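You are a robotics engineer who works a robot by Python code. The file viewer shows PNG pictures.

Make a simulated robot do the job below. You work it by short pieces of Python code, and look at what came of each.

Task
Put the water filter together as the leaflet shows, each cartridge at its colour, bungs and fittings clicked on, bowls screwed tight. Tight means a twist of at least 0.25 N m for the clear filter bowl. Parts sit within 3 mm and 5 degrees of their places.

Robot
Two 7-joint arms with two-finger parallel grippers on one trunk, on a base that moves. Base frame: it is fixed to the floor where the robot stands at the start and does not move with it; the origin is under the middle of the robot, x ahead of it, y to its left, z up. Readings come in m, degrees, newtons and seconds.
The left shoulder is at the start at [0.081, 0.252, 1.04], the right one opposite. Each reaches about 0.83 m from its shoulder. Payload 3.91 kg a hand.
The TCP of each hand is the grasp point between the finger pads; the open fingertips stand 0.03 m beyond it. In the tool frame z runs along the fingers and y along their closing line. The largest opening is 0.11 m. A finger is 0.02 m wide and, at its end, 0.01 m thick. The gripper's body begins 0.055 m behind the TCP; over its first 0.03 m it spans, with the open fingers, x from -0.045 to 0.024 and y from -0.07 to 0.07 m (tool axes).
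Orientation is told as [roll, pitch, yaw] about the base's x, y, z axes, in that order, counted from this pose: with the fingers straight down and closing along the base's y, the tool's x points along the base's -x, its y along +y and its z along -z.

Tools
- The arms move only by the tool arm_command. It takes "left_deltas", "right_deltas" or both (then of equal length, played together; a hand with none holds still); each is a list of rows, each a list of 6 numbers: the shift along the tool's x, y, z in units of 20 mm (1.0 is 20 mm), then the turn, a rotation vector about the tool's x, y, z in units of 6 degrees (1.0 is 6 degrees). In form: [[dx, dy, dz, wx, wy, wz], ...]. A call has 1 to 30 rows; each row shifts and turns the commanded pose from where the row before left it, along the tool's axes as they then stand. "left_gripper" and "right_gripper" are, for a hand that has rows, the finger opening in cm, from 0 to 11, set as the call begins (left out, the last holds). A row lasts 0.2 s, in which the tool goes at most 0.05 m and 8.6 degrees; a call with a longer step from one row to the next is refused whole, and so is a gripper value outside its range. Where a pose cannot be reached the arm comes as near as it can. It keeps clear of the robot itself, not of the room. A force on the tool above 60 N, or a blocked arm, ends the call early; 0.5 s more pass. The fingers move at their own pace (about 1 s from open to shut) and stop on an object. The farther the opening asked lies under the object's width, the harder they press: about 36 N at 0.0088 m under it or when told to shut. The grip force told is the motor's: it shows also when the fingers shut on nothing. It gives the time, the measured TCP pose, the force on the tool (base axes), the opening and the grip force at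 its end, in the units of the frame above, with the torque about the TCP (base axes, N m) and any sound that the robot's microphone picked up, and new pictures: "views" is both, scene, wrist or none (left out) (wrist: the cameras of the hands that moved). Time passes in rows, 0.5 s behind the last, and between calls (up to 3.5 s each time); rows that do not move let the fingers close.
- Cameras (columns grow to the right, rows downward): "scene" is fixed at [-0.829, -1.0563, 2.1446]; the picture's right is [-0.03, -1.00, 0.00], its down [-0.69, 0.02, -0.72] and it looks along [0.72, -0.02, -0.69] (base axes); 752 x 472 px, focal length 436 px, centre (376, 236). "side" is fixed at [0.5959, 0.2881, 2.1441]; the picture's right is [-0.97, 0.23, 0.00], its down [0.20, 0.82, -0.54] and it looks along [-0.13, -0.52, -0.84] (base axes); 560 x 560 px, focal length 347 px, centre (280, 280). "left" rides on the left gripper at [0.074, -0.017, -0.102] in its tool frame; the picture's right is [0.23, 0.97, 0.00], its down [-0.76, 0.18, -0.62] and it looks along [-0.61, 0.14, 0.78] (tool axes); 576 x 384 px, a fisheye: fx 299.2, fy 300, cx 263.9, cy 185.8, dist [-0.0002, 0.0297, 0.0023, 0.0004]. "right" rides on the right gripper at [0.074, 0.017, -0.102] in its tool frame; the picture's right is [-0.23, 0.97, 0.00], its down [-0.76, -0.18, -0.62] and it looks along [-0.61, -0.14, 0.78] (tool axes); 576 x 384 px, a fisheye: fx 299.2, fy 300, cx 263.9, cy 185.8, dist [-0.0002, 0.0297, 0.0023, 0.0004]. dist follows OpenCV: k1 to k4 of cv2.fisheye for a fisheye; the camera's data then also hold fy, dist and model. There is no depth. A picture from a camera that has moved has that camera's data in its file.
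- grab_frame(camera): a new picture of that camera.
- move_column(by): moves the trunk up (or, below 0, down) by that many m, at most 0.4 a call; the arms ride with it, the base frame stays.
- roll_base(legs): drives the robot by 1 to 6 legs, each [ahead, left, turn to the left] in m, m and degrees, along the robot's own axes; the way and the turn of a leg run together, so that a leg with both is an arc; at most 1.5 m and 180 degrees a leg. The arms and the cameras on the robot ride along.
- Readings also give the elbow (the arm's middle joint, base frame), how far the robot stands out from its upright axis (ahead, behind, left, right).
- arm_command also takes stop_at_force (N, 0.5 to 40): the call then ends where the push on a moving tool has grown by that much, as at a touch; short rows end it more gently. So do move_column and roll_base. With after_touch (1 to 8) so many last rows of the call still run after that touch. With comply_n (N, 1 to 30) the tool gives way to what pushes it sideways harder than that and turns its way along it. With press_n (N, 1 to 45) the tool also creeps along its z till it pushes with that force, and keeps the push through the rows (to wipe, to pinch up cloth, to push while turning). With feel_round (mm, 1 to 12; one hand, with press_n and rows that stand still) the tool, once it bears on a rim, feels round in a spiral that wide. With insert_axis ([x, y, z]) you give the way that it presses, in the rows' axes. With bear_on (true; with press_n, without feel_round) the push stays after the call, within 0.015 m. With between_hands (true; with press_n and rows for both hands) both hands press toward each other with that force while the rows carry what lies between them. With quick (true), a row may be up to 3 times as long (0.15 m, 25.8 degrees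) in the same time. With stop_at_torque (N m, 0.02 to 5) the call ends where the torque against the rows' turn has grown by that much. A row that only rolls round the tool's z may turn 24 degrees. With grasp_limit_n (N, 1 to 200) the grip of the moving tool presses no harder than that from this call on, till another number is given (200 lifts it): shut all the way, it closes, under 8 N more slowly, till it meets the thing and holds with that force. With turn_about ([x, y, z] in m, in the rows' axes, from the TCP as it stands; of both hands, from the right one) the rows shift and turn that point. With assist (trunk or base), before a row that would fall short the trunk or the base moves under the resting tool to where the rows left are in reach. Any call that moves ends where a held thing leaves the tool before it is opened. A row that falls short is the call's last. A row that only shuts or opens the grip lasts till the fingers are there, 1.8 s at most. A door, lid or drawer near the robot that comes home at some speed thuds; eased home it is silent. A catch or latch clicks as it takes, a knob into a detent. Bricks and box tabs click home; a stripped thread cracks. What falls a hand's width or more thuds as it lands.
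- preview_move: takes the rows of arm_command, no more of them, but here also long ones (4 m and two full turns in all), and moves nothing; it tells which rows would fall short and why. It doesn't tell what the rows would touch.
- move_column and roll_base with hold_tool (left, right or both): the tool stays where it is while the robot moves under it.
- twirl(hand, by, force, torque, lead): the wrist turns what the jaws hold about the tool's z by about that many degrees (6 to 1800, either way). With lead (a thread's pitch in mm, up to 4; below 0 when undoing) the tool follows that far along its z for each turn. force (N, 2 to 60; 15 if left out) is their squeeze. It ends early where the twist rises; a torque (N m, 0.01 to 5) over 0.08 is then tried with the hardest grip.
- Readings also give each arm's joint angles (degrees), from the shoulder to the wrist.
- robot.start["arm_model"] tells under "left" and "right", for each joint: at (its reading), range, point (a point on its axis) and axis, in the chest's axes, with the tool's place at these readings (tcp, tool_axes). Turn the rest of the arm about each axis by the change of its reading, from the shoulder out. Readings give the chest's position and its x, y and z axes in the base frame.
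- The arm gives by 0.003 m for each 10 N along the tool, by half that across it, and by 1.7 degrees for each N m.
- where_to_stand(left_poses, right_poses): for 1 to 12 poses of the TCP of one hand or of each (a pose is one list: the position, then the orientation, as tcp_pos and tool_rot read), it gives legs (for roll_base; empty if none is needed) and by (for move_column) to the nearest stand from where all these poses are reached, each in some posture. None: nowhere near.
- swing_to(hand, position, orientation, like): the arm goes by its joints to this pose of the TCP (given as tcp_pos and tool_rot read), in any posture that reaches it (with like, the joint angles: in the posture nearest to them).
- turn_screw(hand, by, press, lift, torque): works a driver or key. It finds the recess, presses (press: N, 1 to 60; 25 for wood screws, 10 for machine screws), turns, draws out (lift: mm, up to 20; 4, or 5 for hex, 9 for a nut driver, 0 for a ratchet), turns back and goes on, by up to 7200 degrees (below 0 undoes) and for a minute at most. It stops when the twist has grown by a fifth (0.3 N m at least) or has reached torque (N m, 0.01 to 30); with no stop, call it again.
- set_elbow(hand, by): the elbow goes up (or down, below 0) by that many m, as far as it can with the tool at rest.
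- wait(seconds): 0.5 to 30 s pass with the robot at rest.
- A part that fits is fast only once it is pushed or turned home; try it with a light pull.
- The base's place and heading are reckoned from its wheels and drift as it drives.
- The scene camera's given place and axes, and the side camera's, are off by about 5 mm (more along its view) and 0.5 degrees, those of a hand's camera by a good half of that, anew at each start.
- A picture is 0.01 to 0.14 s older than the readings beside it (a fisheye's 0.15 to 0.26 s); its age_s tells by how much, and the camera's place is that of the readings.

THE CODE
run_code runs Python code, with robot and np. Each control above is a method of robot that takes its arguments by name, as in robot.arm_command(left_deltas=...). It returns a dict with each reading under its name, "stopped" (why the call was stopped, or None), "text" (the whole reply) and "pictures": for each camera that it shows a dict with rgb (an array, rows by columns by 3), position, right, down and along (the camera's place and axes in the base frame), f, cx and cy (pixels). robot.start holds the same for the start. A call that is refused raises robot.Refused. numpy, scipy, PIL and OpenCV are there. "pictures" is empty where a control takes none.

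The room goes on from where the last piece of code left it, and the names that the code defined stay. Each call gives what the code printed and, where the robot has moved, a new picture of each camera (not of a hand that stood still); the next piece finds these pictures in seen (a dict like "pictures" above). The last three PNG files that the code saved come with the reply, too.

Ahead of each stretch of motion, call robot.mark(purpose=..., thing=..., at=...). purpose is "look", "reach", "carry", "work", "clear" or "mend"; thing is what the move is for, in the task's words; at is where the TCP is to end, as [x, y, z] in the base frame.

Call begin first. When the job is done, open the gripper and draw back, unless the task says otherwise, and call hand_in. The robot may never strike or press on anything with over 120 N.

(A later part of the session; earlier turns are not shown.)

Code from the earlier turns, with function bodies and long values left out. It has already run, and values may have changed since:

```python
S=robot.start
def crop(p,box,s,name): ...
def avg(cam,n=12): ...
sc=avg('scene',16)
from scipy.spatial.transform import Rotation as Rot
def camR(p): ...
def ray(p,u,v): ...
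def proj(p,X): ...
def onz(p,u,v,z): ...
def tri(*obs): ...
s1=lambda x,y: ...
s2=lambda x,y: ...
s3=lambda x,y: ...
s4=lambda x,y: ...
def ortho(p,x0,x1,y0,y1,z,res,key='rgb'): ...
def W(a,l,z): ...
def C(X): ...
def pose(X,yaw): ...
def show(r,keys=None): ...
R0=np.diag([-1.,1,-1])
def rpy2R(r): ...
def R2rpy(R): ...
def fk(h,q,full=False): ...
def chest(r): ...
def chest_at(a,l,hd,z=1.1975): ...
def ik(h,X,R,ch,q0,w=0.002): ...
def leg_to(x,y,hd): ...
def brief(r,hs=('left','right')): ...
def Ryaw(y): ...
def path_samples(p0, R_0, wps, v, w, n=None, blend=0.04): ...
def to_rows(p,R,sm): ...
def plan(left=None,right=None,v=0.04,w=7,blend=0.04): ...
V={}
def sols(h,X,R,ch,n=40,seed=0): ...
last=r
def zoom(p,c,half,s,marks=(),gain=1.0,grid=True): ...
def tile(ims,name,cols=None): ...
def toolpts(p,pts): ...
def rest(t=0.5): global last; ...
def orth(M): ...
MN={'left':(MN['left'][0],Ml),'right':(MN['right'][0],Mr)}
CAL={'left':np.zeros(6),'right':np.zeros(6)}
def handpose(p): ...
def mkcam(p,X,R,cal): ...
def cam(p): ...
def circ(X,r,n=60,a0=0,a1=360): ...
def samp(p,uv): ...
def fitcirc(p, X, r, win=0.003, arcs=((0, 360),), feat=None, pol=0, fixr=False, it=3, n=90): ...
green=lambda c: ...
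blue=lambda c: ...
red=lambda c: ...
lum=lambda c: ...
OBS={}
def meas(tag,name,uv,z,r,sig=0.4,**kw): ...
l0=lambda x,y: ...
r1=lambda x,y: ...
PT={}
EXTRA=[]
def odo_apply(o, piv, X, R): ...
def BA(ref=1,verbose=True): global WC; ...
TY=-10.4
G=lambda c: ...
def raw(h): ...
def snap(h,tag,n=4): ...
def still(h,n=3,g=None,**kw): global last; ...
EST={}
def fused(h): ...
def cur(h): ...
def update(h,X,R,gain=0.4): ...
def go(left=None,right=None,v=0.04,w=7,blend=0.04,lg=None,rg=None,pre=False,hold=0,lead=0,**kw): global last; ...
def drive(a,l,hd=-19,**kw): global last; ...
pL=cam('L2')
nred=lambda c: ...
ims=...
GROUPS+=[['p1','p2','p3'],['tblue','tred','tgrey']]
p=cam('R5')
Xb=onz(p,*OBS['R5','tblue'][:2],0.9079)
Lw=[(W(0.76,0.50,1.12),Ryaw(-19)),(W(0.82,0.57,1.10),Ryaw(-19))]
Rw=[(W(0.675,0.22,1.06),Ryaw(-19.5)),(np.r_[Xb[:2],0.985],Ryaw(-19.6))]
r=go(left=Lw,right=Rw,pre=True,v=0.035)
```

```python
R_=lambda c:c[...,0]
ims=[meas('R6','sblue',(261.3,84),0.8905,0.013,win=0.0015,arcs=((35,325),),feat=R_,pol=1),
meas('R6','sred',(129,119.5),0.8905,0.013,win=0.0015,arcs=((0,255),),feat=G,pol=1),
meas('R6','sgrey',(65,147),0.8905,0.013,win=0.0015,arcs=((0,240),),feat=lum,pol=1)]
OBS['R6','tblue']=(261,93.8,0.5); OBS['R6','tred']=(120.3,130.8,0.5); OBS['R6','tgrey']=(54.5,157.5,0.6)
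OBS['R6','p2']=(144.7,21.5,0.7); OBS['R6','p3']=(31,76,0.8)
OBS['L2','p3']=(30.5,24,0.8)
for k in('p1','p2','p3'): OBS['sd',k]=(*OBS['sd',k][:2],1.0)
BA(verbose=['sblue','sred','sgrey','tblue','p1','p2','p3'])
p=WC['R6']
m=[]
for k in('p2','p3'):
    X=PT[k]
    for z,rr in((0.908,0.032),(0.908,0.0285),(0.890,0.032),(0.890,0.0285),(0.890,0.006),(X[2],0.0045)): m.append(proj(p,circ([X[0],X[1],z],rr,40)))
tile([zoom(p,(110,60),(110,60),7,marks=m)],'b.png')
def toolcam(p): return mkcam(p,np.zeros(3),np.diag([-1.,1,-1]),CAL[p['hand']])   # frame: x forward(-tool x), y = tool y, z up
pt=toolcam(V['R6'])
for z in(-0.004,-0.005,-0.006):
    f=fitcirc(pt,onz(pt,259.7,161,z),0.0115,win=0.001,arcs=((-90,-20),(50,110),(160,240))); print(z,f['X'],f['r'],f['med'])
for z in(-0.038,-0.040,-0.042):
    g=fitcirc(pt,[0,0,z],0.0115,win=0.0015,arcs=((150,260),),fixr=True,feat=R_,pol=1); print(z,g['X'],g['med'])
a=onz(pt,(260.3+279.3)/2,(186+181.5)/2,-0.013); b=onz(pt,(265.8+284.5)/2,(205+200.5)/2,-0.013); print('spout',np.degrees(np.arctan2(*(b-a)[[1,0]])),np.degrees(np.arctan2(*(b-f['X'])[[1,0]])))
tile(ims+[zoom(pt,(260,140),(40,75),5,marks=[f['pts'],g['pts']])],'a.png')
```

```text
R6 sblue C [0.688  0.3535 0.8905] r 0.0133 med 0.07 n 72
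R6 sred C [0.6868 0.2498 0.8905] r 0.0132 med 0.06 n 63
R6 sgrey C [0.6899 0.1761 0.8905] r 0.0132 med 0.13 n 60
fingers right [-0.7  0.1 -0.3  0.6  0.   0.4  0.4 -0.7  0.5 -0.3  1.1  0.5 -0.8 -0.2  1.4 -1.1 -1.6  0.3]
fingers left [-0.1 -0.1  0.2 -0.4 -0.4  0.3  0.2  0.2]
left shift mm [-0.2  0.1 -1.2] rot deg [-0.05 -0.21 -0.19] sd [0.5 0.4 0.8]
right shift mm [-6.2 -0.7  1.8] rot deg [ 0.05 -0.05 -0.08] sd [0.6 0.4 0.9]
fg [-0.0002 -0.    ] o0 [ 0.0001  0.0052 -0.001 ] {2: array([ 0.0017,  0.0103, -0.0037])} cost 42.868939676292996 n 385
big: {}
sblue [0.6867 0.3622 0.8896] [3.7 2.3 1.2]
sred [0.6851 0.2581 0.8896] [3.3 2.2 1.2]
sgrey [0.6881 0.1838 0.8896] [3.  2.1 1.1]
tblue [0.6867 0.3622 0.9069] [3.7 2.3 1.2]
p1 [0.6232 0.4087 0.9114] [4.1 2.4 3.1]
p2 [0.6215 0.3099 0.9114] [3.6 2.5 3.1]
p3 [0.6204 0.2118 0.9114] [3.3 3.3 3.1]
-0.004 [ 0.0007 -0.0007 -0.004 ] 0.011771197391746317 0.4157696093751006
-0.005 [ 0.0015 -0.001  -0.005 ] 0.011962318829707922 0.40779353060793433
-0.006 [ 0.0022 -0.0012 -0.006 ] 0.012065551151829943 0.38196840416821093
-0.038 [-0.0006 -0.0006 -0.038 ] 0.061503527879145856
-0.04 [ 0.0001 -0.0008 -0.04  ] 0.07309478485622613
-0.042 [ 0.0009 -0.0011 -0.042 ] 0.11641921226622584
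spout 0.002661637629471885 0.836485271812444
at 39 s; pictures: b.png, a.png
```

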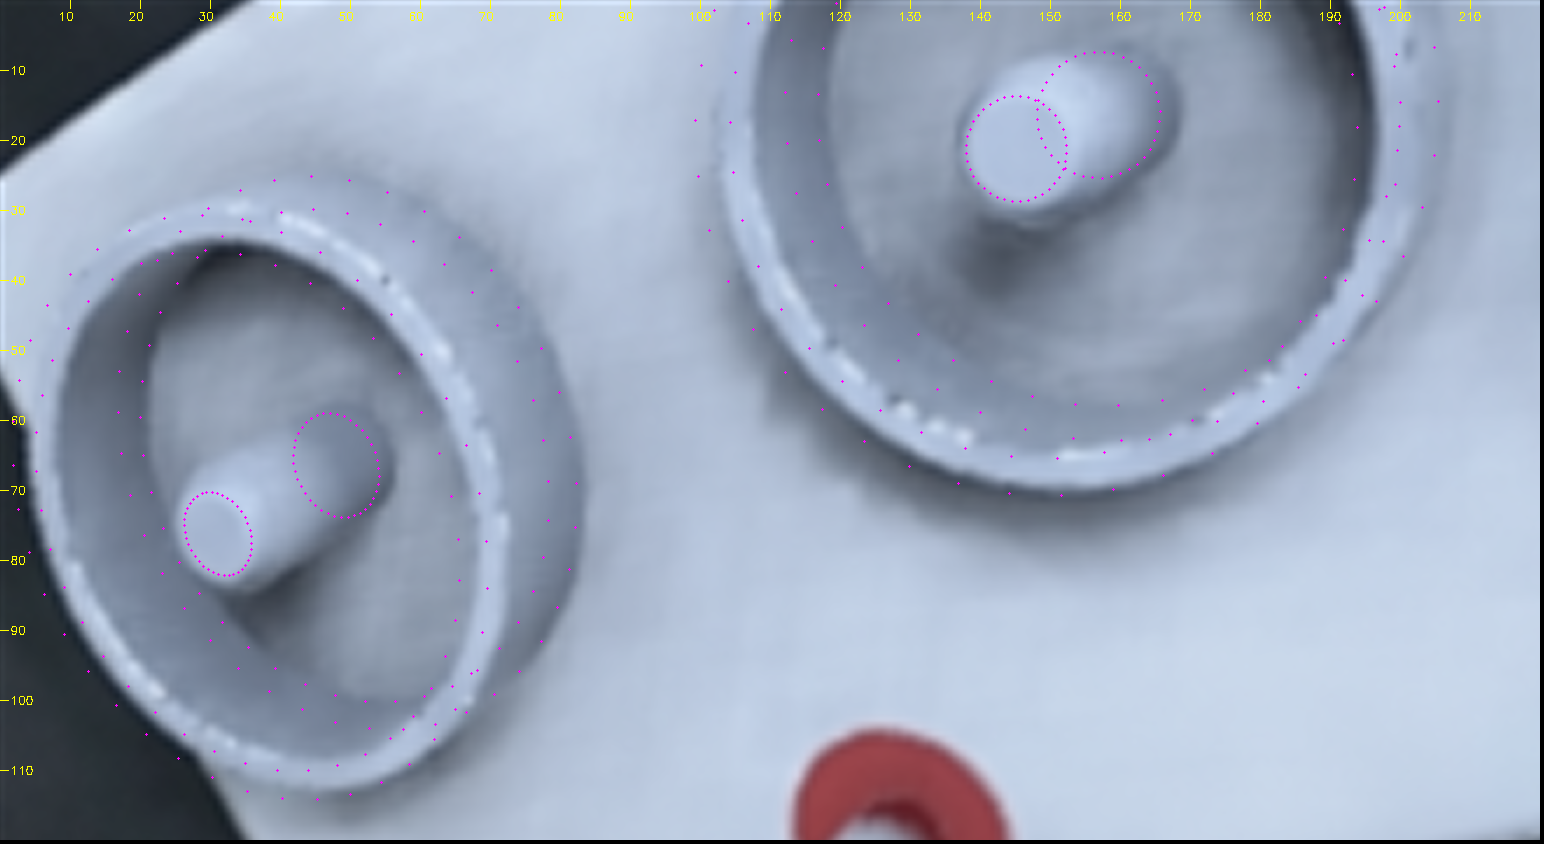

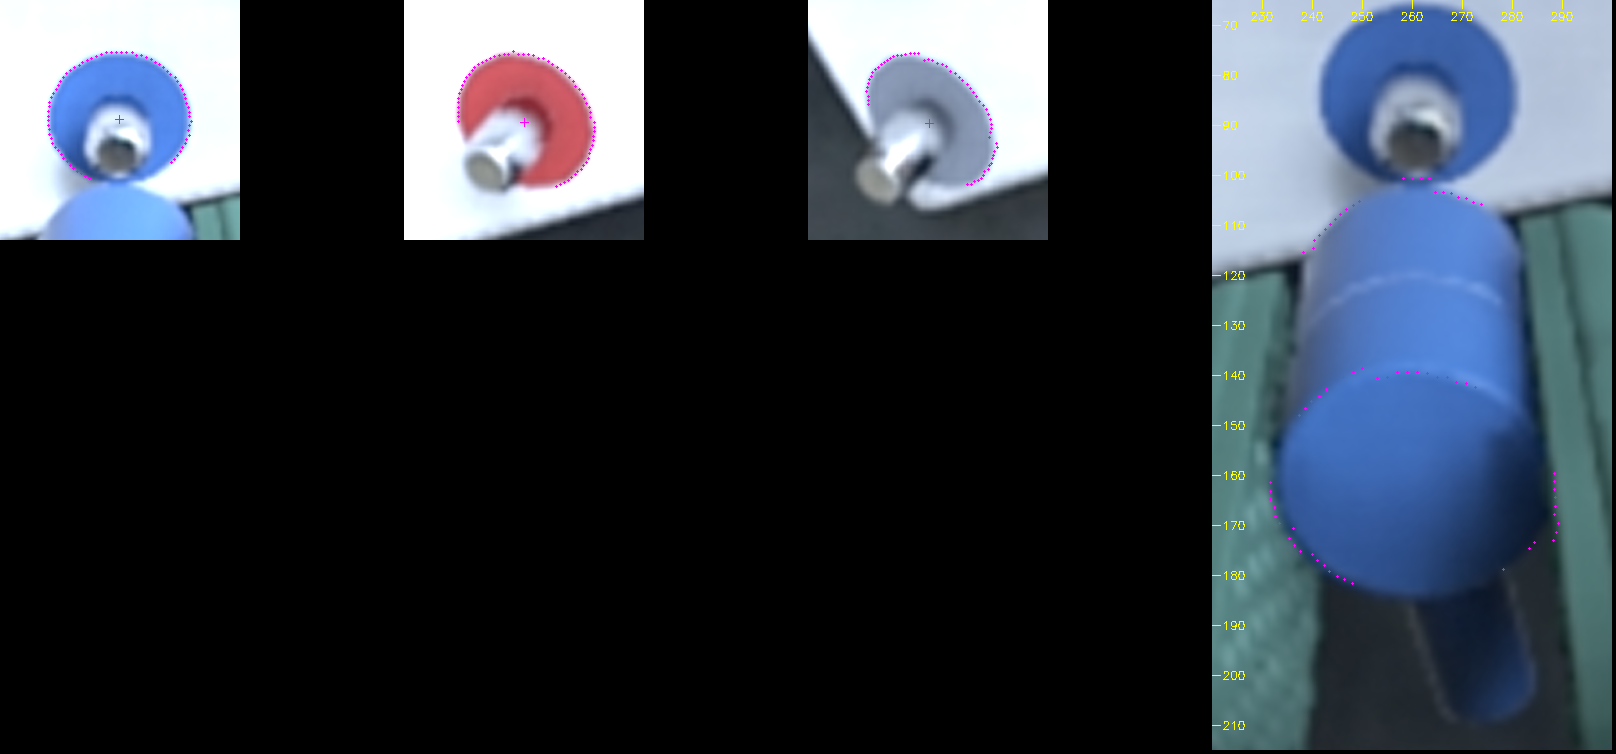

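```python
def target(tag,Xw,off,h):
    # TCP place (in my running estimate's frame) that puts the held point 'off' (forward,left,up from the TCP) on Xw as seen in view tag
    p=cam(tag); return Xw+(cur(h)[0]-p['tcp'])
p=cam('R6'); Xs=onz(p,*OBS['R6','sblue'][:2],0.8896); print(C(Xs),C(cur('right')[0]),C(p['tcp']))
R=Ryaw(-20.0); off=R@np.array([-0.0003,-0.0008,0.040])
Xg=target('R6',Xs,None,'right')-off; print(C(Xg))
go(right=[(Xg+[0,0,0.024],R)],v=0.02)
go(right=[(Xg+[0,0,-0.002],R)],v=0.005,stop_at_force=6)
p=snap('right','R7')
tile([zoom(p,(260,130),(70,75),6)],'a.png')
```

```text
[0.6879 0.3534 0.8896] [0.6901 0.3537 0.9848] [0.6897 0.354  0.9845]
[0.688  0.3539 0.9299]
t 40.4 stopped: None base [0.3605, 0.19, -19.3] chest z 1.1978
  right C [0.6868 0.3544 0.9548] rot [0.0, 0.1, -20.0] F [-0.9, 0.5, -0.1] T [0.01, -0.02, -0.01] w 0.0222 gf 36.1 q [108.3, 3.9, -95.2, 94.4, -93.0, 84.9, -88.5]
  * right joints allow a turn about the tool's z of [260.0, -80.0]
  * stops so far 1
  err right [-0.5  0.8  0.2] mm [ 0.   -0.    0.01]
t 42.1 stopped: None base [0.3605, 0.19, -19.3] chest z 1.1978
  right C [0.6872 0.3534 0.9267] rot [0.0, 0.0, -20.0] F [0.8, 0.6, 1.3] T [-0.01, -0.01, 0.02] w 0.0222 gf 35.6 q [106.0, 3.7, -97.1, 93.4, -95.4, 82.9, -89.0]
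  * right joints allow a turn about the tool's z of [260.0, -80.0]
  * stops so far 1
  err right [ 0.1 -1.  -0.5] mm [-0.05 -0.02 -0.01]
at 42 s; pictures: scene, right, side, a.png
```

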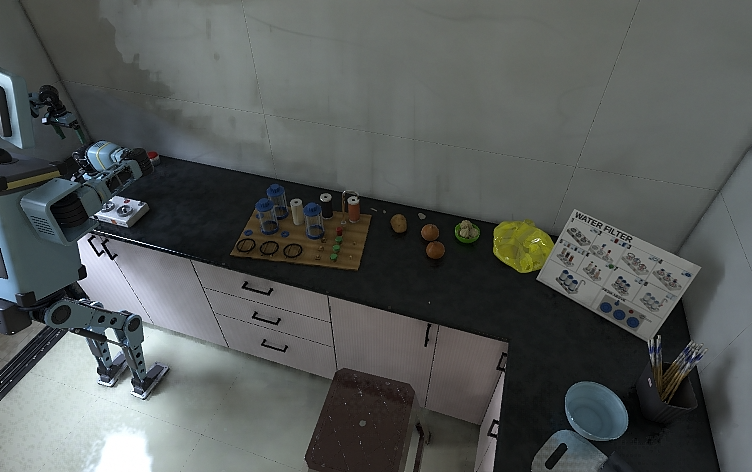

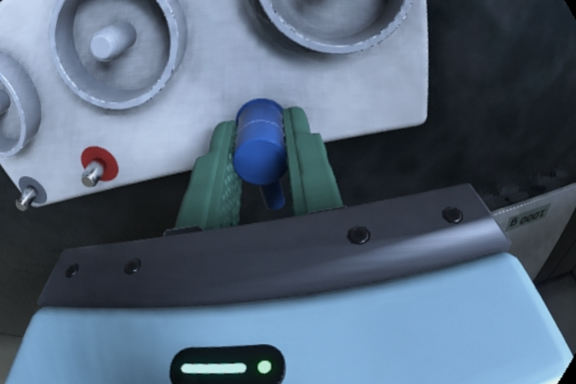

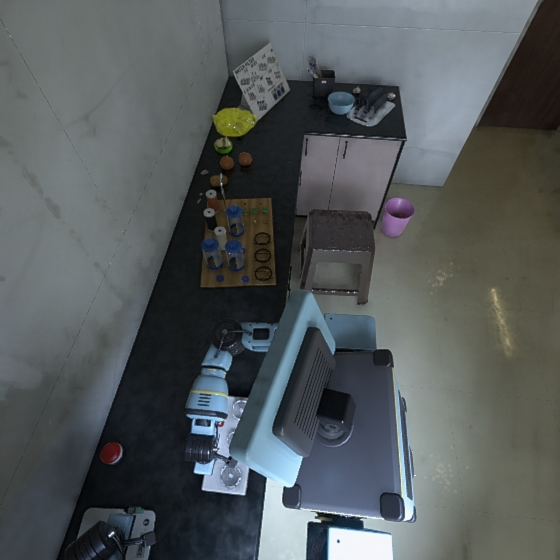

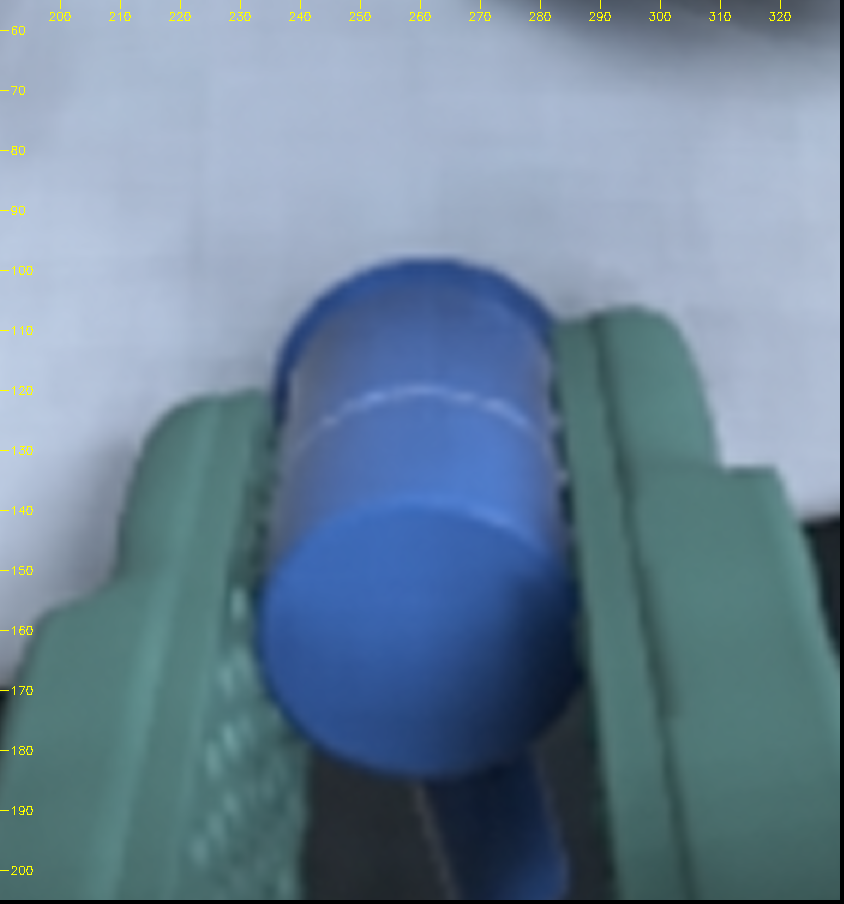

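```python
robot.mark(purpose='work',thing='blue elbow fitting',at=[float(x) for x in cur('right')[0]-[0,0,0.003]])
def still(h,n=3,g=None,**kw):
    global last
    if g is not None: kw[h+'_gripper']=g
    last=robot.arm_command(**{h+'_deltas':[[0]*6]*n},**kw); brief(last,[h])
    if 'press_n' in kw or 'comply_n' in kw or last['stopped']: EST.pop(h,None)
    return last
r=still('right',8,press_n=25); print(r['text'])
p=snap('right','R8')
tile([zoom(p,(260,130),(70,75),6)],'a.png')
```

```text
t 43.9 stopped: None base [0.3605, 0.19, -19.3] chest z 1.1983
  right C [0.6888 0.3524 0.927 ] rot [-0.1, -0.5, -20.1] F [1.0, -5.7, 25.4] T [-0.13, 0.02, 0.03] w 0.0222 gf 35.8 q [105.8, 3.6, -97.3, 93.2, -95.8, 82.8, -89.0]
  * left_mean force [-0.01, 0.14, 0.11]
  * right_mean force [0.83, -4.28, 21.26]
  * right joints allow a turn about the tool's z of [270.0, -80.0]
  * heard snap
  * stops so far 1
time_s: 43.9
left_tcp_pos: [0.9606, 0.2698, 1.1009]
left_tool_rot: [0.1, 0.2, -18.9]
left_contact_force: [0.4, 0.0, 0.2]
left_mean force: [-0.01, 0.14, 0.11]
left_torque: [-0.03, -0.02, -0.02]
left_grip_width: 0.1097
left_grip_force: 0.1
left_joint angles: [121.6, 44.9, -89.2, 88.0, -82.5, 98.9, -135.8]
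left_elbow: [0.7984, 0.5283, 1.2399]
right_tcp_pos: [0.766, 0.109, 0.927]
right_tool_rot: [-0.1, -0.5, -20.1]
right_contact_force: [1.0, -5.7, 25.4]
right_mean force: [0.83, -4.28, 21.26]
right_torque: [-0.13, 0.02, 0.03]
right_grip_width: 0.0222
right_grip_force: 35.8
right_joint angles: [105.8, 3.6, -97.3, 93.2, -95.8, 82.8, -89.0]
right_elbow: [0.6392, -0.1657, 1.1597]
right joints allow a turn about the tool's z of: [270.0, -80.0]
trunk travel left (down, up): [-0.448, 0.067]
robot x, y, heading: [0.3605, 0.19, -19.3]
stands out: [0.591, 0.28, 0.533, 0.316]
chest position: [0.3869, 0.1776, 1.1983]
chest axes: [[0.8824, -0.3093, -0.3547], [0.331, 0.9436, 0.0006], [0.3345, -0.118, 0.935]]
heard: snap
stops so far: 1
at 44 s; pictures: scene, side, a.png
```

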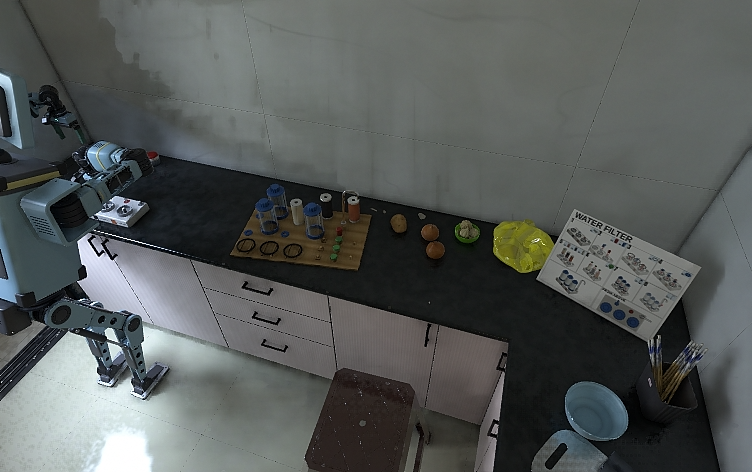

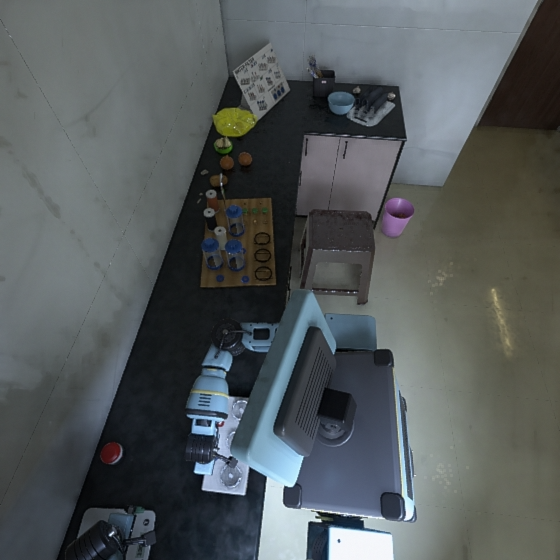

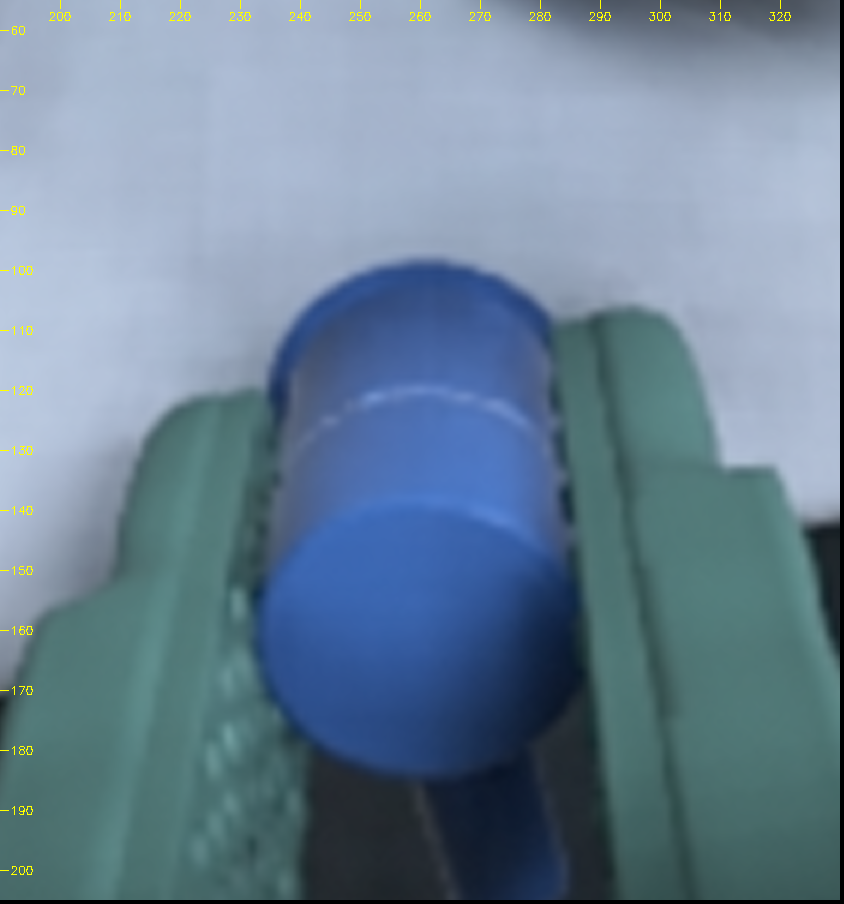

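```python
def rows_(h,rows,**kw):
    global last
    last=robot.arm_command(**{h+'_deltas':rows},**kw); brief(last,[h]); EST.pop(h,None); return last
r=rows_('right',[[0,0,-0.04,0,0,0]]*2+[[0]*6]*3)
```

```text
t 45.0 stopped: None base [0.3605, 0.19, -19.3] chest z 1.1982
  right C [0.6888 0.3524 0.9271] rot [-0.1, -0.4, -20.1] F [0.6, -4.5, 20.2] T [-0.12, 0.02, 0.06] w 0.0222 gf 36.0 q [105.8, 3.6, -97.2, 93.3, -95.8, 82.9, -88.9]
  * left_mean force [0.13, -0.15, 0.17]
  * right_mean force [0.93, -4.83, 20.53]
  * right joints allow a turn about the tool's z of [270.0, -80.0]
  * stops so far 1
at 45 s; pictures: scene, side
```

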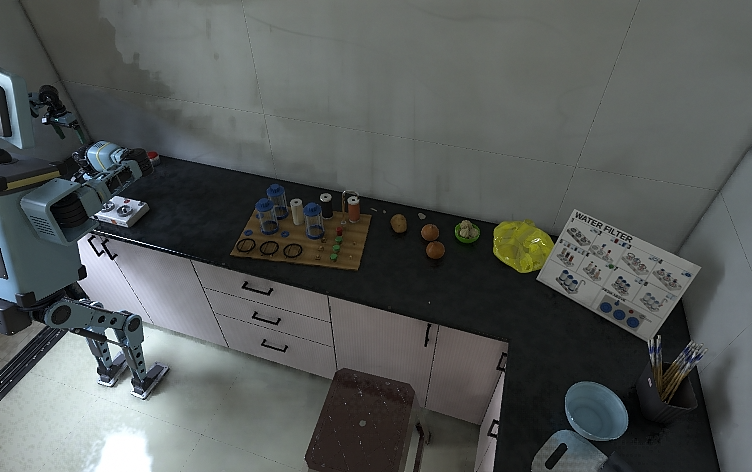

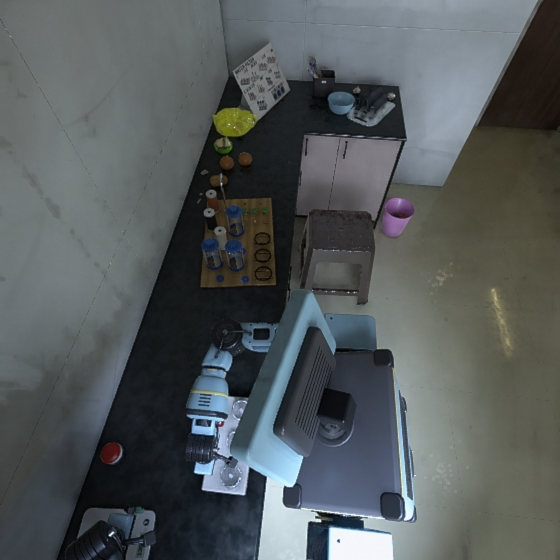

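```python
r=rows_('right',[[0,0,-0.1,0,0,0]]*4+[[0]*6]*3)
```

```text
t 46.5 stopped: None base [0.3605, 0.19, -19.3] chest z 1.1981
  right C [0.6888 0.3524 0.9271] rot [-0.2, -0.4, -20.0] F [1.5, -1.6, 1.4] T [-0.06, -0.09, 0.01] w 0.0222 gf 36.3 q [105.9, 3.7, -97.2, 93.5, -95.8, 82.9, -88.8]
  * left_mean force [0.03, 0.03, -0.1]
  * right_mean force [2.01, -2.42, 2.27]
  * right joints allow a turn about the tool's z of [270.0, -80.0]
  * stops so far 1
at 47 s; pictures: scene, side
```

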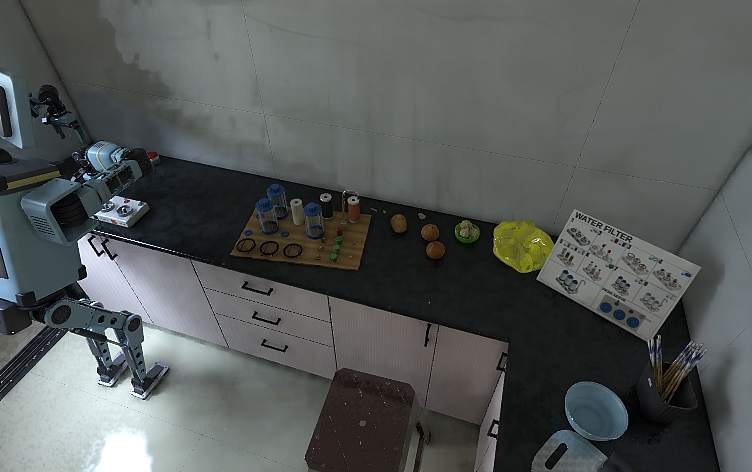

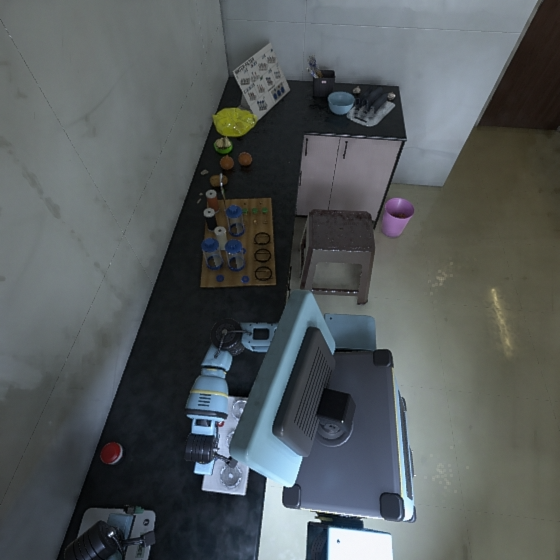

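```python
r=rows_('right',[[0,0,-0.0625,0,0,0]]*2+[[0]*6]*3)
```

```text
t 47.6 stopped: None base [0.3605, 0.19, -19.3] chest z 1.1982
  right C [0.6888 0.3524 0.9271] rot [-0.2, -0.4, -20.0] F [2.2, -1.6, -1.8] T [-0.02, -0.15, 0.04] w 0.0222 gf 36.3 q [105.9, 3.7, -97.2, 93.6, -95.8, 82.9, -88.7]
  * left_mean force [-0.19, -0.17, 0.44]
  * right_mean force [2.52, -1.94, -2.4]
  * right joints allow a turn about the tool's z of [270.0, -80.0]
  * stops so far 1
at 48 s; pictures: scene, side
```

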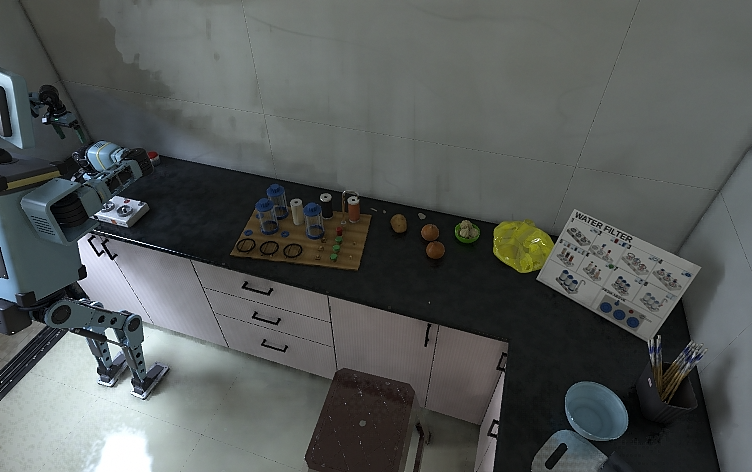

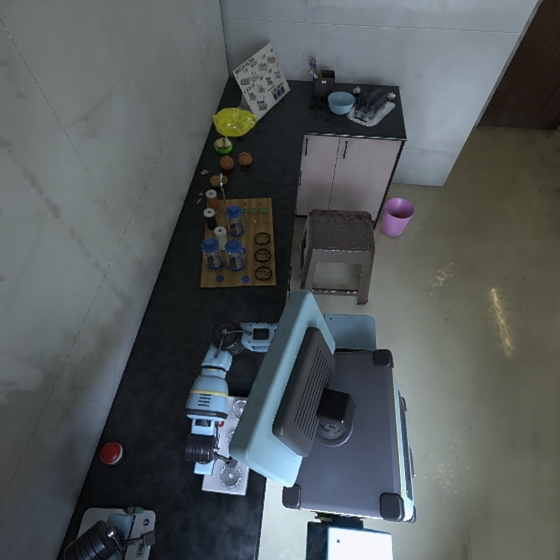

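```python
tile([zoom(WC['sc'],(348,208),(22,24),14,gain=1.6),zoom(WC['sd'],(222,198),(24,28),12,gain=2.0),zoom(WC['R4'] if 'R4' in WC else V['R4'],(340,190),(60,50),7,gain=2.2)],'a.png')
def boxpts(x0,x1,y0,y1,z0,z1,n=9):
    o=[]; t=np.linspace(0,1,n)
    for a in(0,1):
        for b in(0,1):
            o+=[np.c_[x0+t*(x1-x0),np.full(n,(y0,y1)[a]),np.full(n,(z0,z1)[b])],np.c_[np.full(n,(x0,x1)[a]),y0+t*(y1-y0),np.full(n,(z0,z1)[b])],np.c_[np.full(n,(x0,x1)[a]),np.full(n,(y0,y1)[b]),z0+t*(z1-z0)]]
    return np.vstack(o)
ims=[]
for h,c,st in(('right','sc',S),('left','sd',S),('right','sd',S)):
    X=np.array(st[h+'_tcp_pos']); R=rpy2R(st[h+'_tool_rot']); p=V[c]
    m=[proj(p,X+boxpts(-0.045,0.024,-0.07,0.07,-0.085,-0.055)@R.T),proj(p,X),proj(p,X+R@MN[h][0]),proj(p,X+R@[0,0,-0.19])]
    ims.append(zoom(p,proj(p,X+R@[0,0,-0.1]),50,6,marks=m,gain=1.5))
tile(ims,'b.png')
```

```text
at 48 s; pictures: b.png
```

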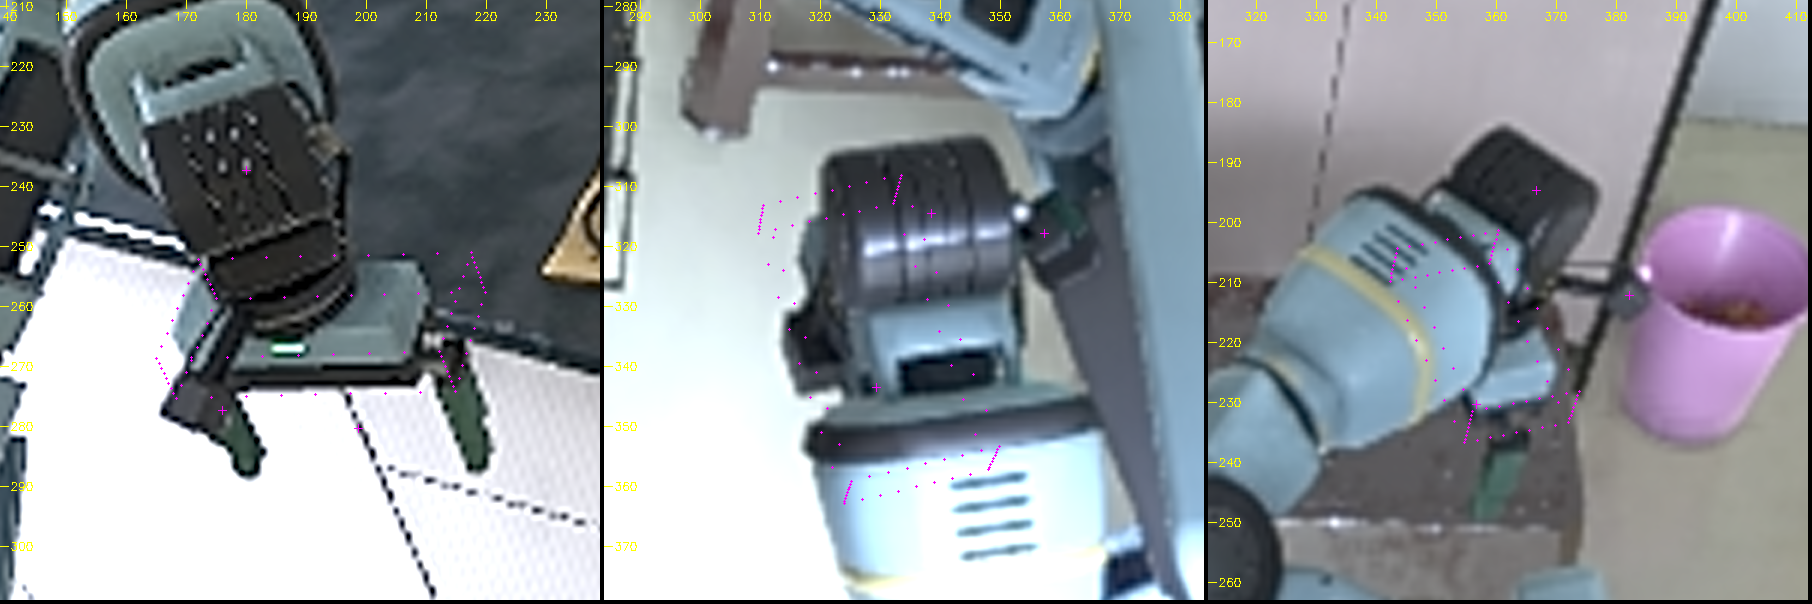

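View /workdir/runs/start0/a.png

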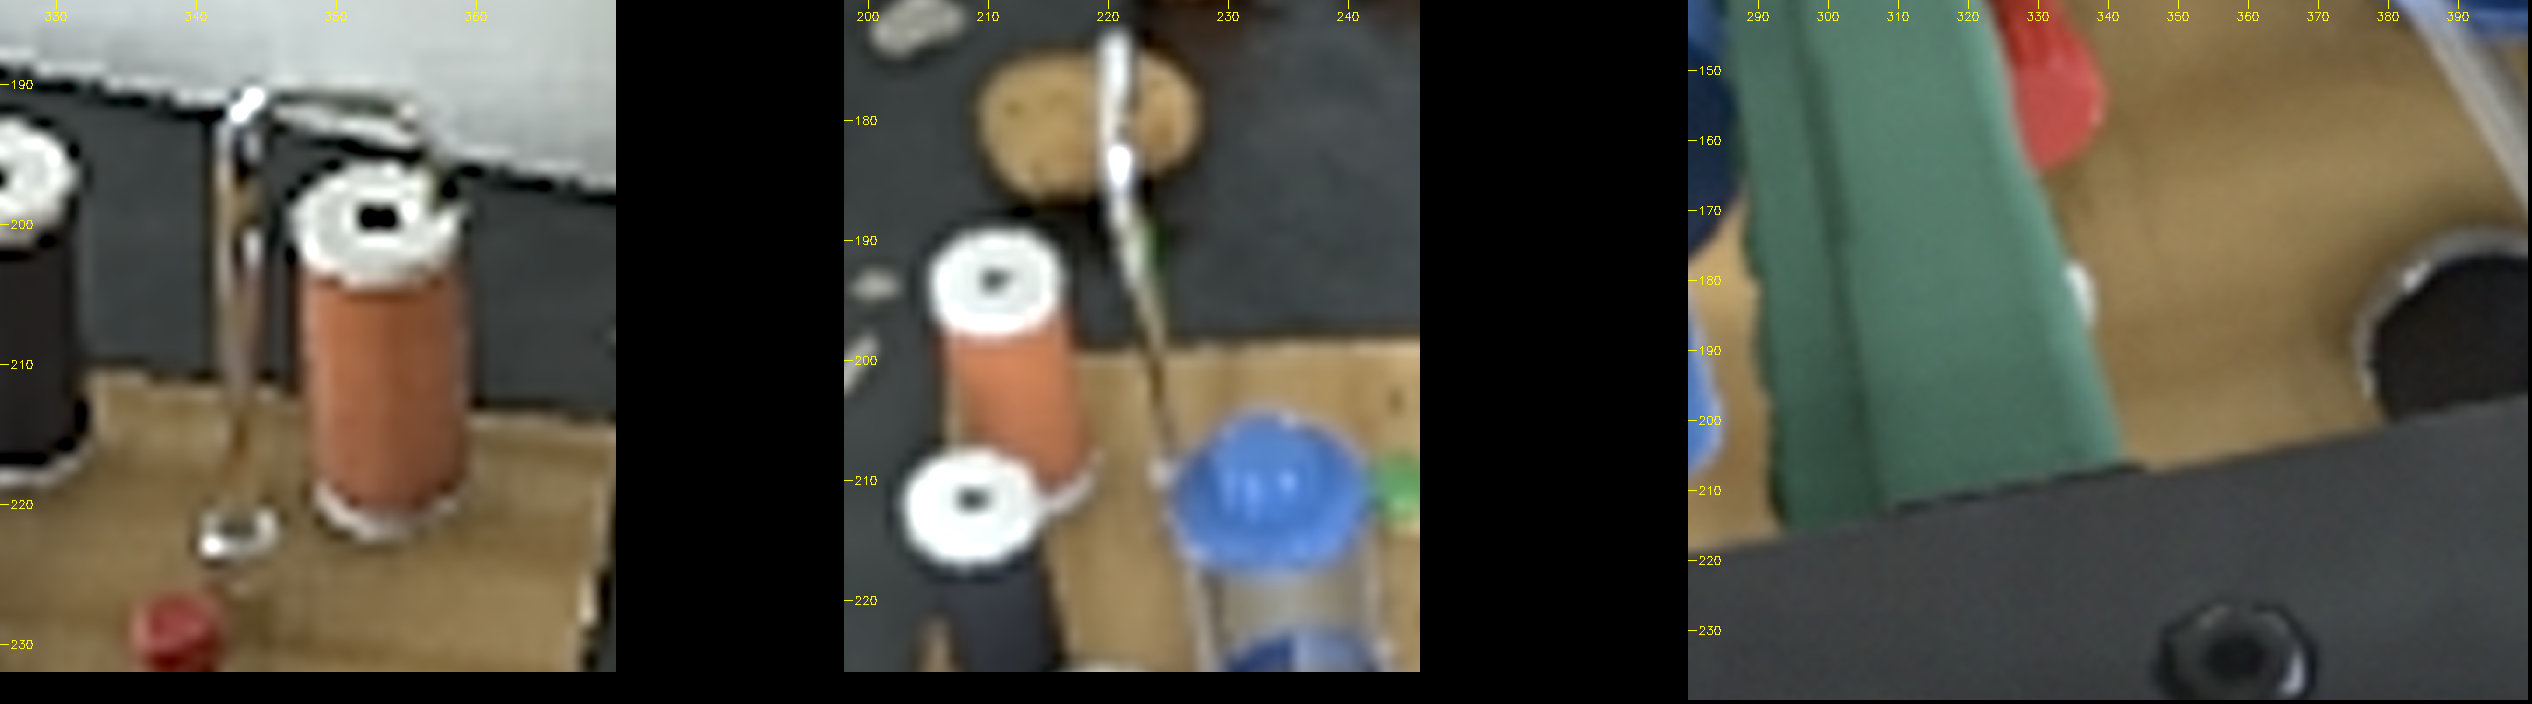

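```python
tb,e=tri((WC['sc'],343,221.7),(WC['sd'],225.5,209.5),(WC['R1'],359,198.5)); print('collar top',C(tb),e)
t1,e=tri((WC['sc'],343.5,192),(WC['sd'],221,184)); print('bend',C(t1),e)
t2,e=tri((WC['sc'],355.3,193.3),(WC['sd'],220.7,174.5)); print('spout',C(t2),e)
for k in('bowl1','bowl2','bowl3','cream','black','orange','red','b1','b2','b3','g1','g2','g3','r1','r2','r3'): print(k,C(PT[k]))
# hand outline from its own camera: rail and body corners
pt=toolcam(V['R6'])
for uv in[(62,250),(468,183),(37,306),(507,251),(164,231),(345,207),(321,133),(310,133),(198,157),(211,152)]:
    o,d=ray(pt,*uv); print(uv,[ (o+d*(x-o[0])/d[0]).round(4) for x in(-0.01,-0.015,-0.024)])
tile([zoom(WC['L0'],(240,150),(120,60),6,marks=[proj(WC['L0'],circ(np.r_[PT[k][:2],z],r)) for k in('bowl1','bowl2','bowl3') for z,r in((1.013,0.02),(0.992,0.04),(0.87,0.04))],gain=1.6)],'a.png')
```

```text
collar top [ 0.8405 -0.7237  0.8872] [0.0009, 0.0007, 0.0007]
bend [ 0.8439 -0.7312  1.0456] [0.003, 0.003]
spout [ 0.8504 -0.7823  1.0514] [0.002, 0.002]
bowl1 [ 0.7427 -0.4224  1.0136]
bowl2 [ 0.8386 -0.422   1.0136]
bowl3 [ 0.7713 -0.6195  1.0136]
cream [ 0.8206 -0.5223  0.9654]
black [ 0.8885 -0.6281  0.9653]
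orange [ 0.9067 -0.748   0.9654]
red [ 0.7957 -0.7221  0.888 ]
b1 [ 0.6499 -0.7509  0.879 ]
b2 [ 0.6991 -0.7439  0.879 ]
b3 [ 0.7478 -0.7367  0.879 ]
g1 [ 0.69   -0.3449  0.8588]
g2 [ 0.8016 -0.34    0.8588]
g3 [ 0.7271 -0.4994  0.8588]
r1 [ 0.6137 -0.3789  0.8649]
r2 [ 0.628  -0.4782  0.8648]
r3 [ 0.6426 -0.5769  0.8649]
(62, 250) [array([-0.01  , -0.0743,  0.042 ]), array([-0.015 , -0.0664,  0.047 ]), array([-0.024 , -0.0523,  0.0561])]
(468, 183) [array([-0.01  ,  0.0642,  0.0421]), array([-0.015 ,  0.0601,  0.0472]), array([-0.024 ,  0.0527,  0.0562])]
(37, 306) [array([-0.01  , -0.0725,  0.0665]), array([-0.015 , -0.0648,  0.0694]), array([-0.024 , -0.0509,  0.0747])]
(507, 251) [array([-0.01  ,  0.062 ,  0.0674]), array([-0.015 ,  0.0581,  0.0702]), array([-0.024 ,  0.0511,  0.0753])]
(164, 231) [array([-0.01  , -0.0288,  0.0393]), array([-0.015 , -0.0249,  0.0445]), array([-0.024 , -0.0178,  0.054 ])]
(345, 207) [array([-0.01  ,  0.026 ,  0.0417]), array([-0.015 ,  0.0251,  0.0468]), array([-0.024 ,  0.0237,  0.0559])]
(321, 133) [array([-0.01  ,  0.0258,  0.    ]), array([-0.015 ,  0.025 ,  0.0087]), array([-0.024 ,  0.0236,  0.0243])]
(310, 133) [array([-0.01  ,  0.0216, -0.0015]), array([-0.015 ,  0.0212,  0.0073]), array([-0.024 ,  0.0204,  0.0231])]
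(198, 157) [array([-0.01  , -0.0244, -0.0008]), array([-0.015 , -0.0208,  0.0079]), array([-0.024 , -0.0144,  0.0237])]
(211, 152) [array([-0.01  , -0.0189, -0.0025]), array([-0.015 , -0.0158,  0.0064]), array([-0.024 , -0.0103,  0.0224])]
at 48 s; pictures: a.png
```

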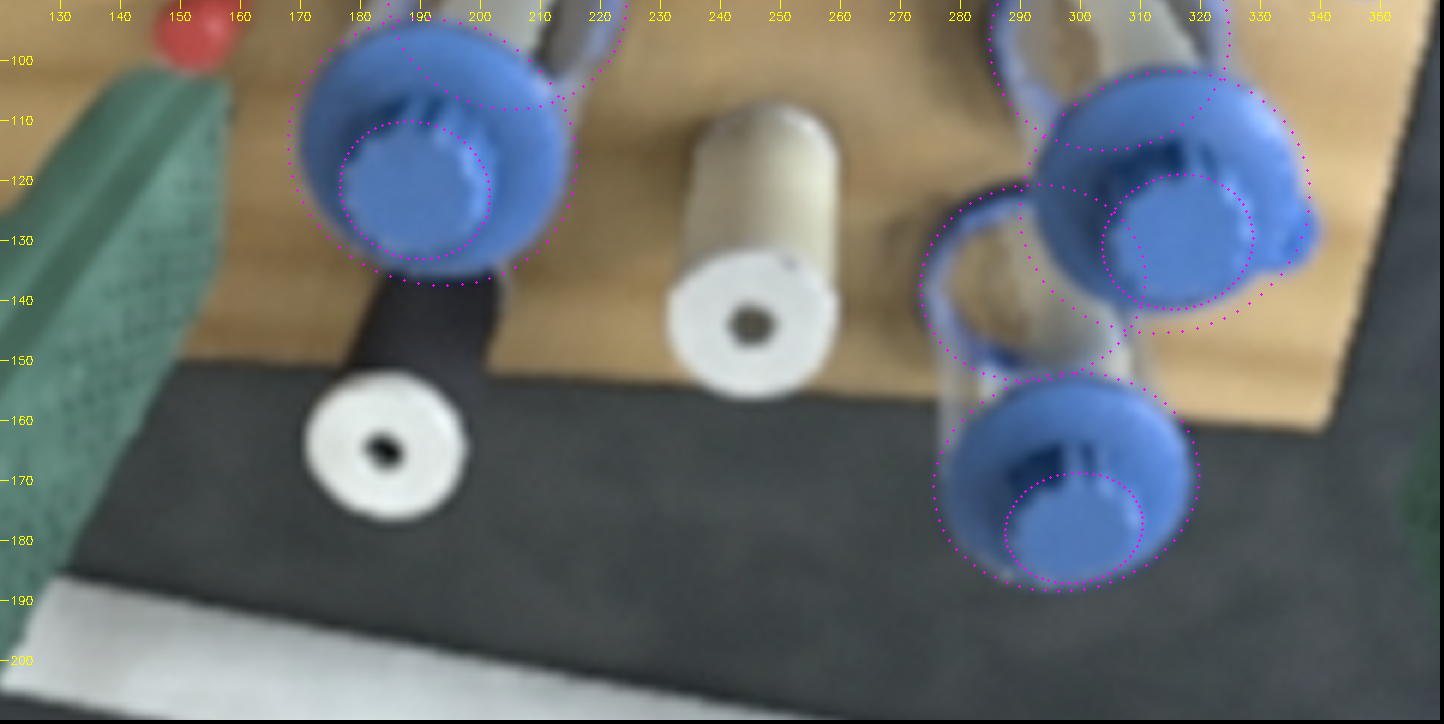

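```python
def boxs(x0,x1,y0,y1,z0,z1,d=0.005):
    g=np.stack(np.meshgrid(*[np.linspace(a,b,max(2,int((b-a)/d)+1)) for a,b in((x0,x1),(y0,y1),(z0,z1))],indexing='ij'),-1)
    m=np.ones(g.shape[:3],bool); m[1:-1,1:-1,1:-1]=False; return g[m]
def cyls(r,z0,z1,d=0.01): return np.vstack([circ([0,0,z],r,28) for z in np.linspace(z0,z1,int((z1-z0)/d)+1)])
_hm={}
def handmodel(h,w):
    if (h,w) not in _hm:
        sg=1 if h=='right' else -1; F=[]
        for s in(-1,1):
            F+=[boxs(-0.01,0.01,w/2,w/2+0.01,0,0.03)*[1,s,1],boxs(-0.011,0.011,w/2,w/2+0.015,-0.055,0)*[1,s,1]]
        B=[boxs(-0.045,0.024,-0.058,0.058,-0.10,-0.055,0.007),cyls(0.042,-0.14,-0.10),cyls(0.058,-0.24,-0.14),
           boxs(0.058,0.10,0.017*sg-0.022,0.017*sg+0.022,-0.13,-0.088,0.007),boxs(0.03,0.08,0.012*sg-0.012,0.012*sg+0.012,-0.15,-0.115,0.008)]
        _hm[h,w]=(np.vstack(F),np.vstack(B))
    return _hm[h,w]
def dcyl(P,c,r,z1):
    dr=np.linalg.norm(P[:,:2]-c[:2],axis=1)-r; dz=P[:,2]-z1
    return np.where((dr<0)&(dz<0),np.maximum(dr,dz),np.hypot(np.maximum(dr,0),np.maximum(dz,0)))
def dseg(P,a,b,r):
    t=np.clip((P-a)@(b-a)/((b-a)@(b-a)),0,1); return np.linalg.norm(P-a-t[:,None]*(b-a),axis=1)-r
PT['tap']=tb.copy()
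GONE={'elb'}
def tray_obs():
    O={}
    for k in('bowl1','bowl2','bowl3'): O[k]=lambda P,k=k:np.minimum.reduce([dcyl(P,PT[k],0.038,0.993),dcyl(P,PT[k],0.02,1.014),dcyl(P,PT[k],0.04,0.872)])
    for k in('cream','black','orange'): O[k]=lambda P,k=k:dcyl(P,PT[k],0.025,0.966)
    for k in('b1','b2','b3'): O[k]=lambda P,k=k:dcyl(P,PT[k],0.015,0.879)
    for k in('r1','r2','r3'): O[k]=lambda P,k=k:dcyl(P,PT[k],0.04,0.868)
    for k in('g1','g2','g3'): O[k]=lambda P,k=k:dcyl(P,PT[k],0.017,0.859)
    O['red']=lambda P:dcyl(P,PT['red'],0.0115,0.889)
    a=np.r_[PT['tap'][:2],1.048]; b=a+0.06*np.array([np.sin(np.radians(TY)),-np.cos(np.radians(TY)),0])
    O['tap']=lambda P:np.minimum.reduce([dcyl(P,PT['tap'],0.012,0.888),dcyl(P,PT['tap'],0.006,1.05),dseg(P,a,b,0.007),dseg(P,b,b+[0,-0.004,-0.03],0.007)])
    return {k:v for k,v in O.items() if k not in GONE}
def Rlean(yaw,lean):   # yaw in the base frame; lean>0: the wrist leans back toward the camera's side
    return Rot.from_euler('z',yaw,degrees=True).as_matrix()@Rot.from_euler('y',-lean,degrees=True).as_matrix()@R0
def clear(h,X,R,w,O,skip=()):
    F,B=handmodel(h,w); PF=X+F@R.T; PB=X+B@R.T; best=(9,None)
    for k,fn in O.items():
        d=fn(PB).min() if k in skip else min(fn(PF).min(),fn(PB).min())
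        if d<best[0]: best=(round(float(d),4),k)
    return best
def scan(h,name,cz,w,zt=0.018,leans=(-40,-30,-20,-10,0,10,20,30,40),yaws=range(-180,180,15)):
    O=tray_obs(); c=np.r_[PT[name][:2],cz]; O={k:v for k,v in O.items() if k!=name and np.linalg.norm((PT[k]-c)[:2])<0.25}
    print(name,h,'leans',leans)
    for y in yaws:
        row=[]
        for ln in leans:
            R=Rlean(y-19,ln); row.append(clear(h,c-R[:,2]*zt,R,w,O)[0]*1000)
        if max(row)>8: print('%5d'%y,' '.join('%4.0f'%v for v in row))
print(Rlean(0,30)[:,2])
scan('right','red',0.875,0.036)
```

```text
[ 0.5    0.    -0.866]
red right leans (-40, -30, -20, -10, 0, 10, 20, 30, 40)
 -165   16    4   -6   -3   -2   -5  -10  -10  -16
 -150   11   -2   -5   -6   -6   -4   -3   -5   -6
   15  -22  -18   -3   -4   -3    5   10   10   12
   30   -8   -5   -4   -2   -4    1    7   12   11
at 48 s; pictures: none, as the robot has not moved
```

```python
def scan2(h,name,cz,w,zt,leans,yaws,dx=0):
    O=tray_obs(); c=np.r_[PT[name][:2],cz]; O={k:v for k,v in O.items() if k!=name and np.linalg.norm((PT[k]-c)[:2])<0.25}
    F,B=handmodel(h,w); print(name,h,'leans',leans)
    for y in yaws:
        row=[]
        for ln in leans:
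            R=Rlean(y-19,ln); X=c-R[:,2]*zt-R[:,0]*dx
            a=min((fn(X+F@R.T).min(),k) for k,fn in O.items()); b=min((fn(X+B@R.T).min(),k) for k,fn in O.items())
            row.append('%3.0f %-5s|%3.0f %-5s'%(a[0]*1000,a[1][:5],b[0]*1000,b[1][-5:]))
        print('%5d'%y,'   '.join(row))
scan2('right','red',0.877,0.034,0.02,(20,30,40,45),range(0,70,10))
scan2('right','red',0.877,0.034,0.02,(-20,-30,-40,-45),range(-180,-110,10))
```

```text
red right leans (20, 30, 40, 45)
    0  20 b3   |  7 bowl3    17 b3   |  7 bowl3    13 b3   |  7 bowl3    11 b3   |  7 bowl3
   10  20 tap  |  9 bowl3    19 tap  |  9 bowl3    16 b3   | 10 bowl3    14 b3   |  4 b1   
   20  17 tap  |  9 bowl3    16 tap  | 10 bowl3    15 tap  | 15 bowl3    15 tap  |  4 b1   
   30  13 tap  |  7 bowl3    12 tap  | 14 bowl3    12 tap  | 16 b1       12 tap  |  4 b1   
   40   9 tap  | 10 bowl3     8 tap  | 20 bowl3     7 tap  | 27 b1        7 tap  | 22 b1   
   50   5 tap  |  5 tap       4 tap  | 20 tap       4 tap  | 35 tap       4 tap  | 34 b2   
   60   3 tap  | -1 tap       3 tap  | 14 tap       2 tap  | 26 tap       2 tap  | 34 tap  
red right leans (-20, -30, -40, -45)
 -180  20 b3   | -5 tap      17 b3   |  6 tap      13 b3   |  7 bowl3    11 b3   |  8 bowl3
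 -170  20 tap  | -6 tap      19 tap  |  5 tap      16 b3   | 15 bowl3    14 b3   | 18 bowl3
 -160  17 tap  | -5 tap      16 tap  |  3 tap      15 tap  | 25 bowl3    15 tap  | 19 b2   
 -150  13 tap  | -5 tap      12 tap  | -1 tap      12 tap  | 25 tap      12 tap  | 19 b2   
 -140   9 tap  | -5 tap       8 tap  | -4 tap       7 tap  | 20 tap       7 tap  | 19 b2   
 -130   5 tap  | -4 tap       4 tap  | -2 tap       4 tap  | 15 tap       4 tap  | 19 b2   
 -120   3 tap  | -5 tap       3 tap  | -5 tap       2 tap  |  8 tap       2 tap  | 20 tap
at 48 s; pictures: none, as the robot has not moved
```

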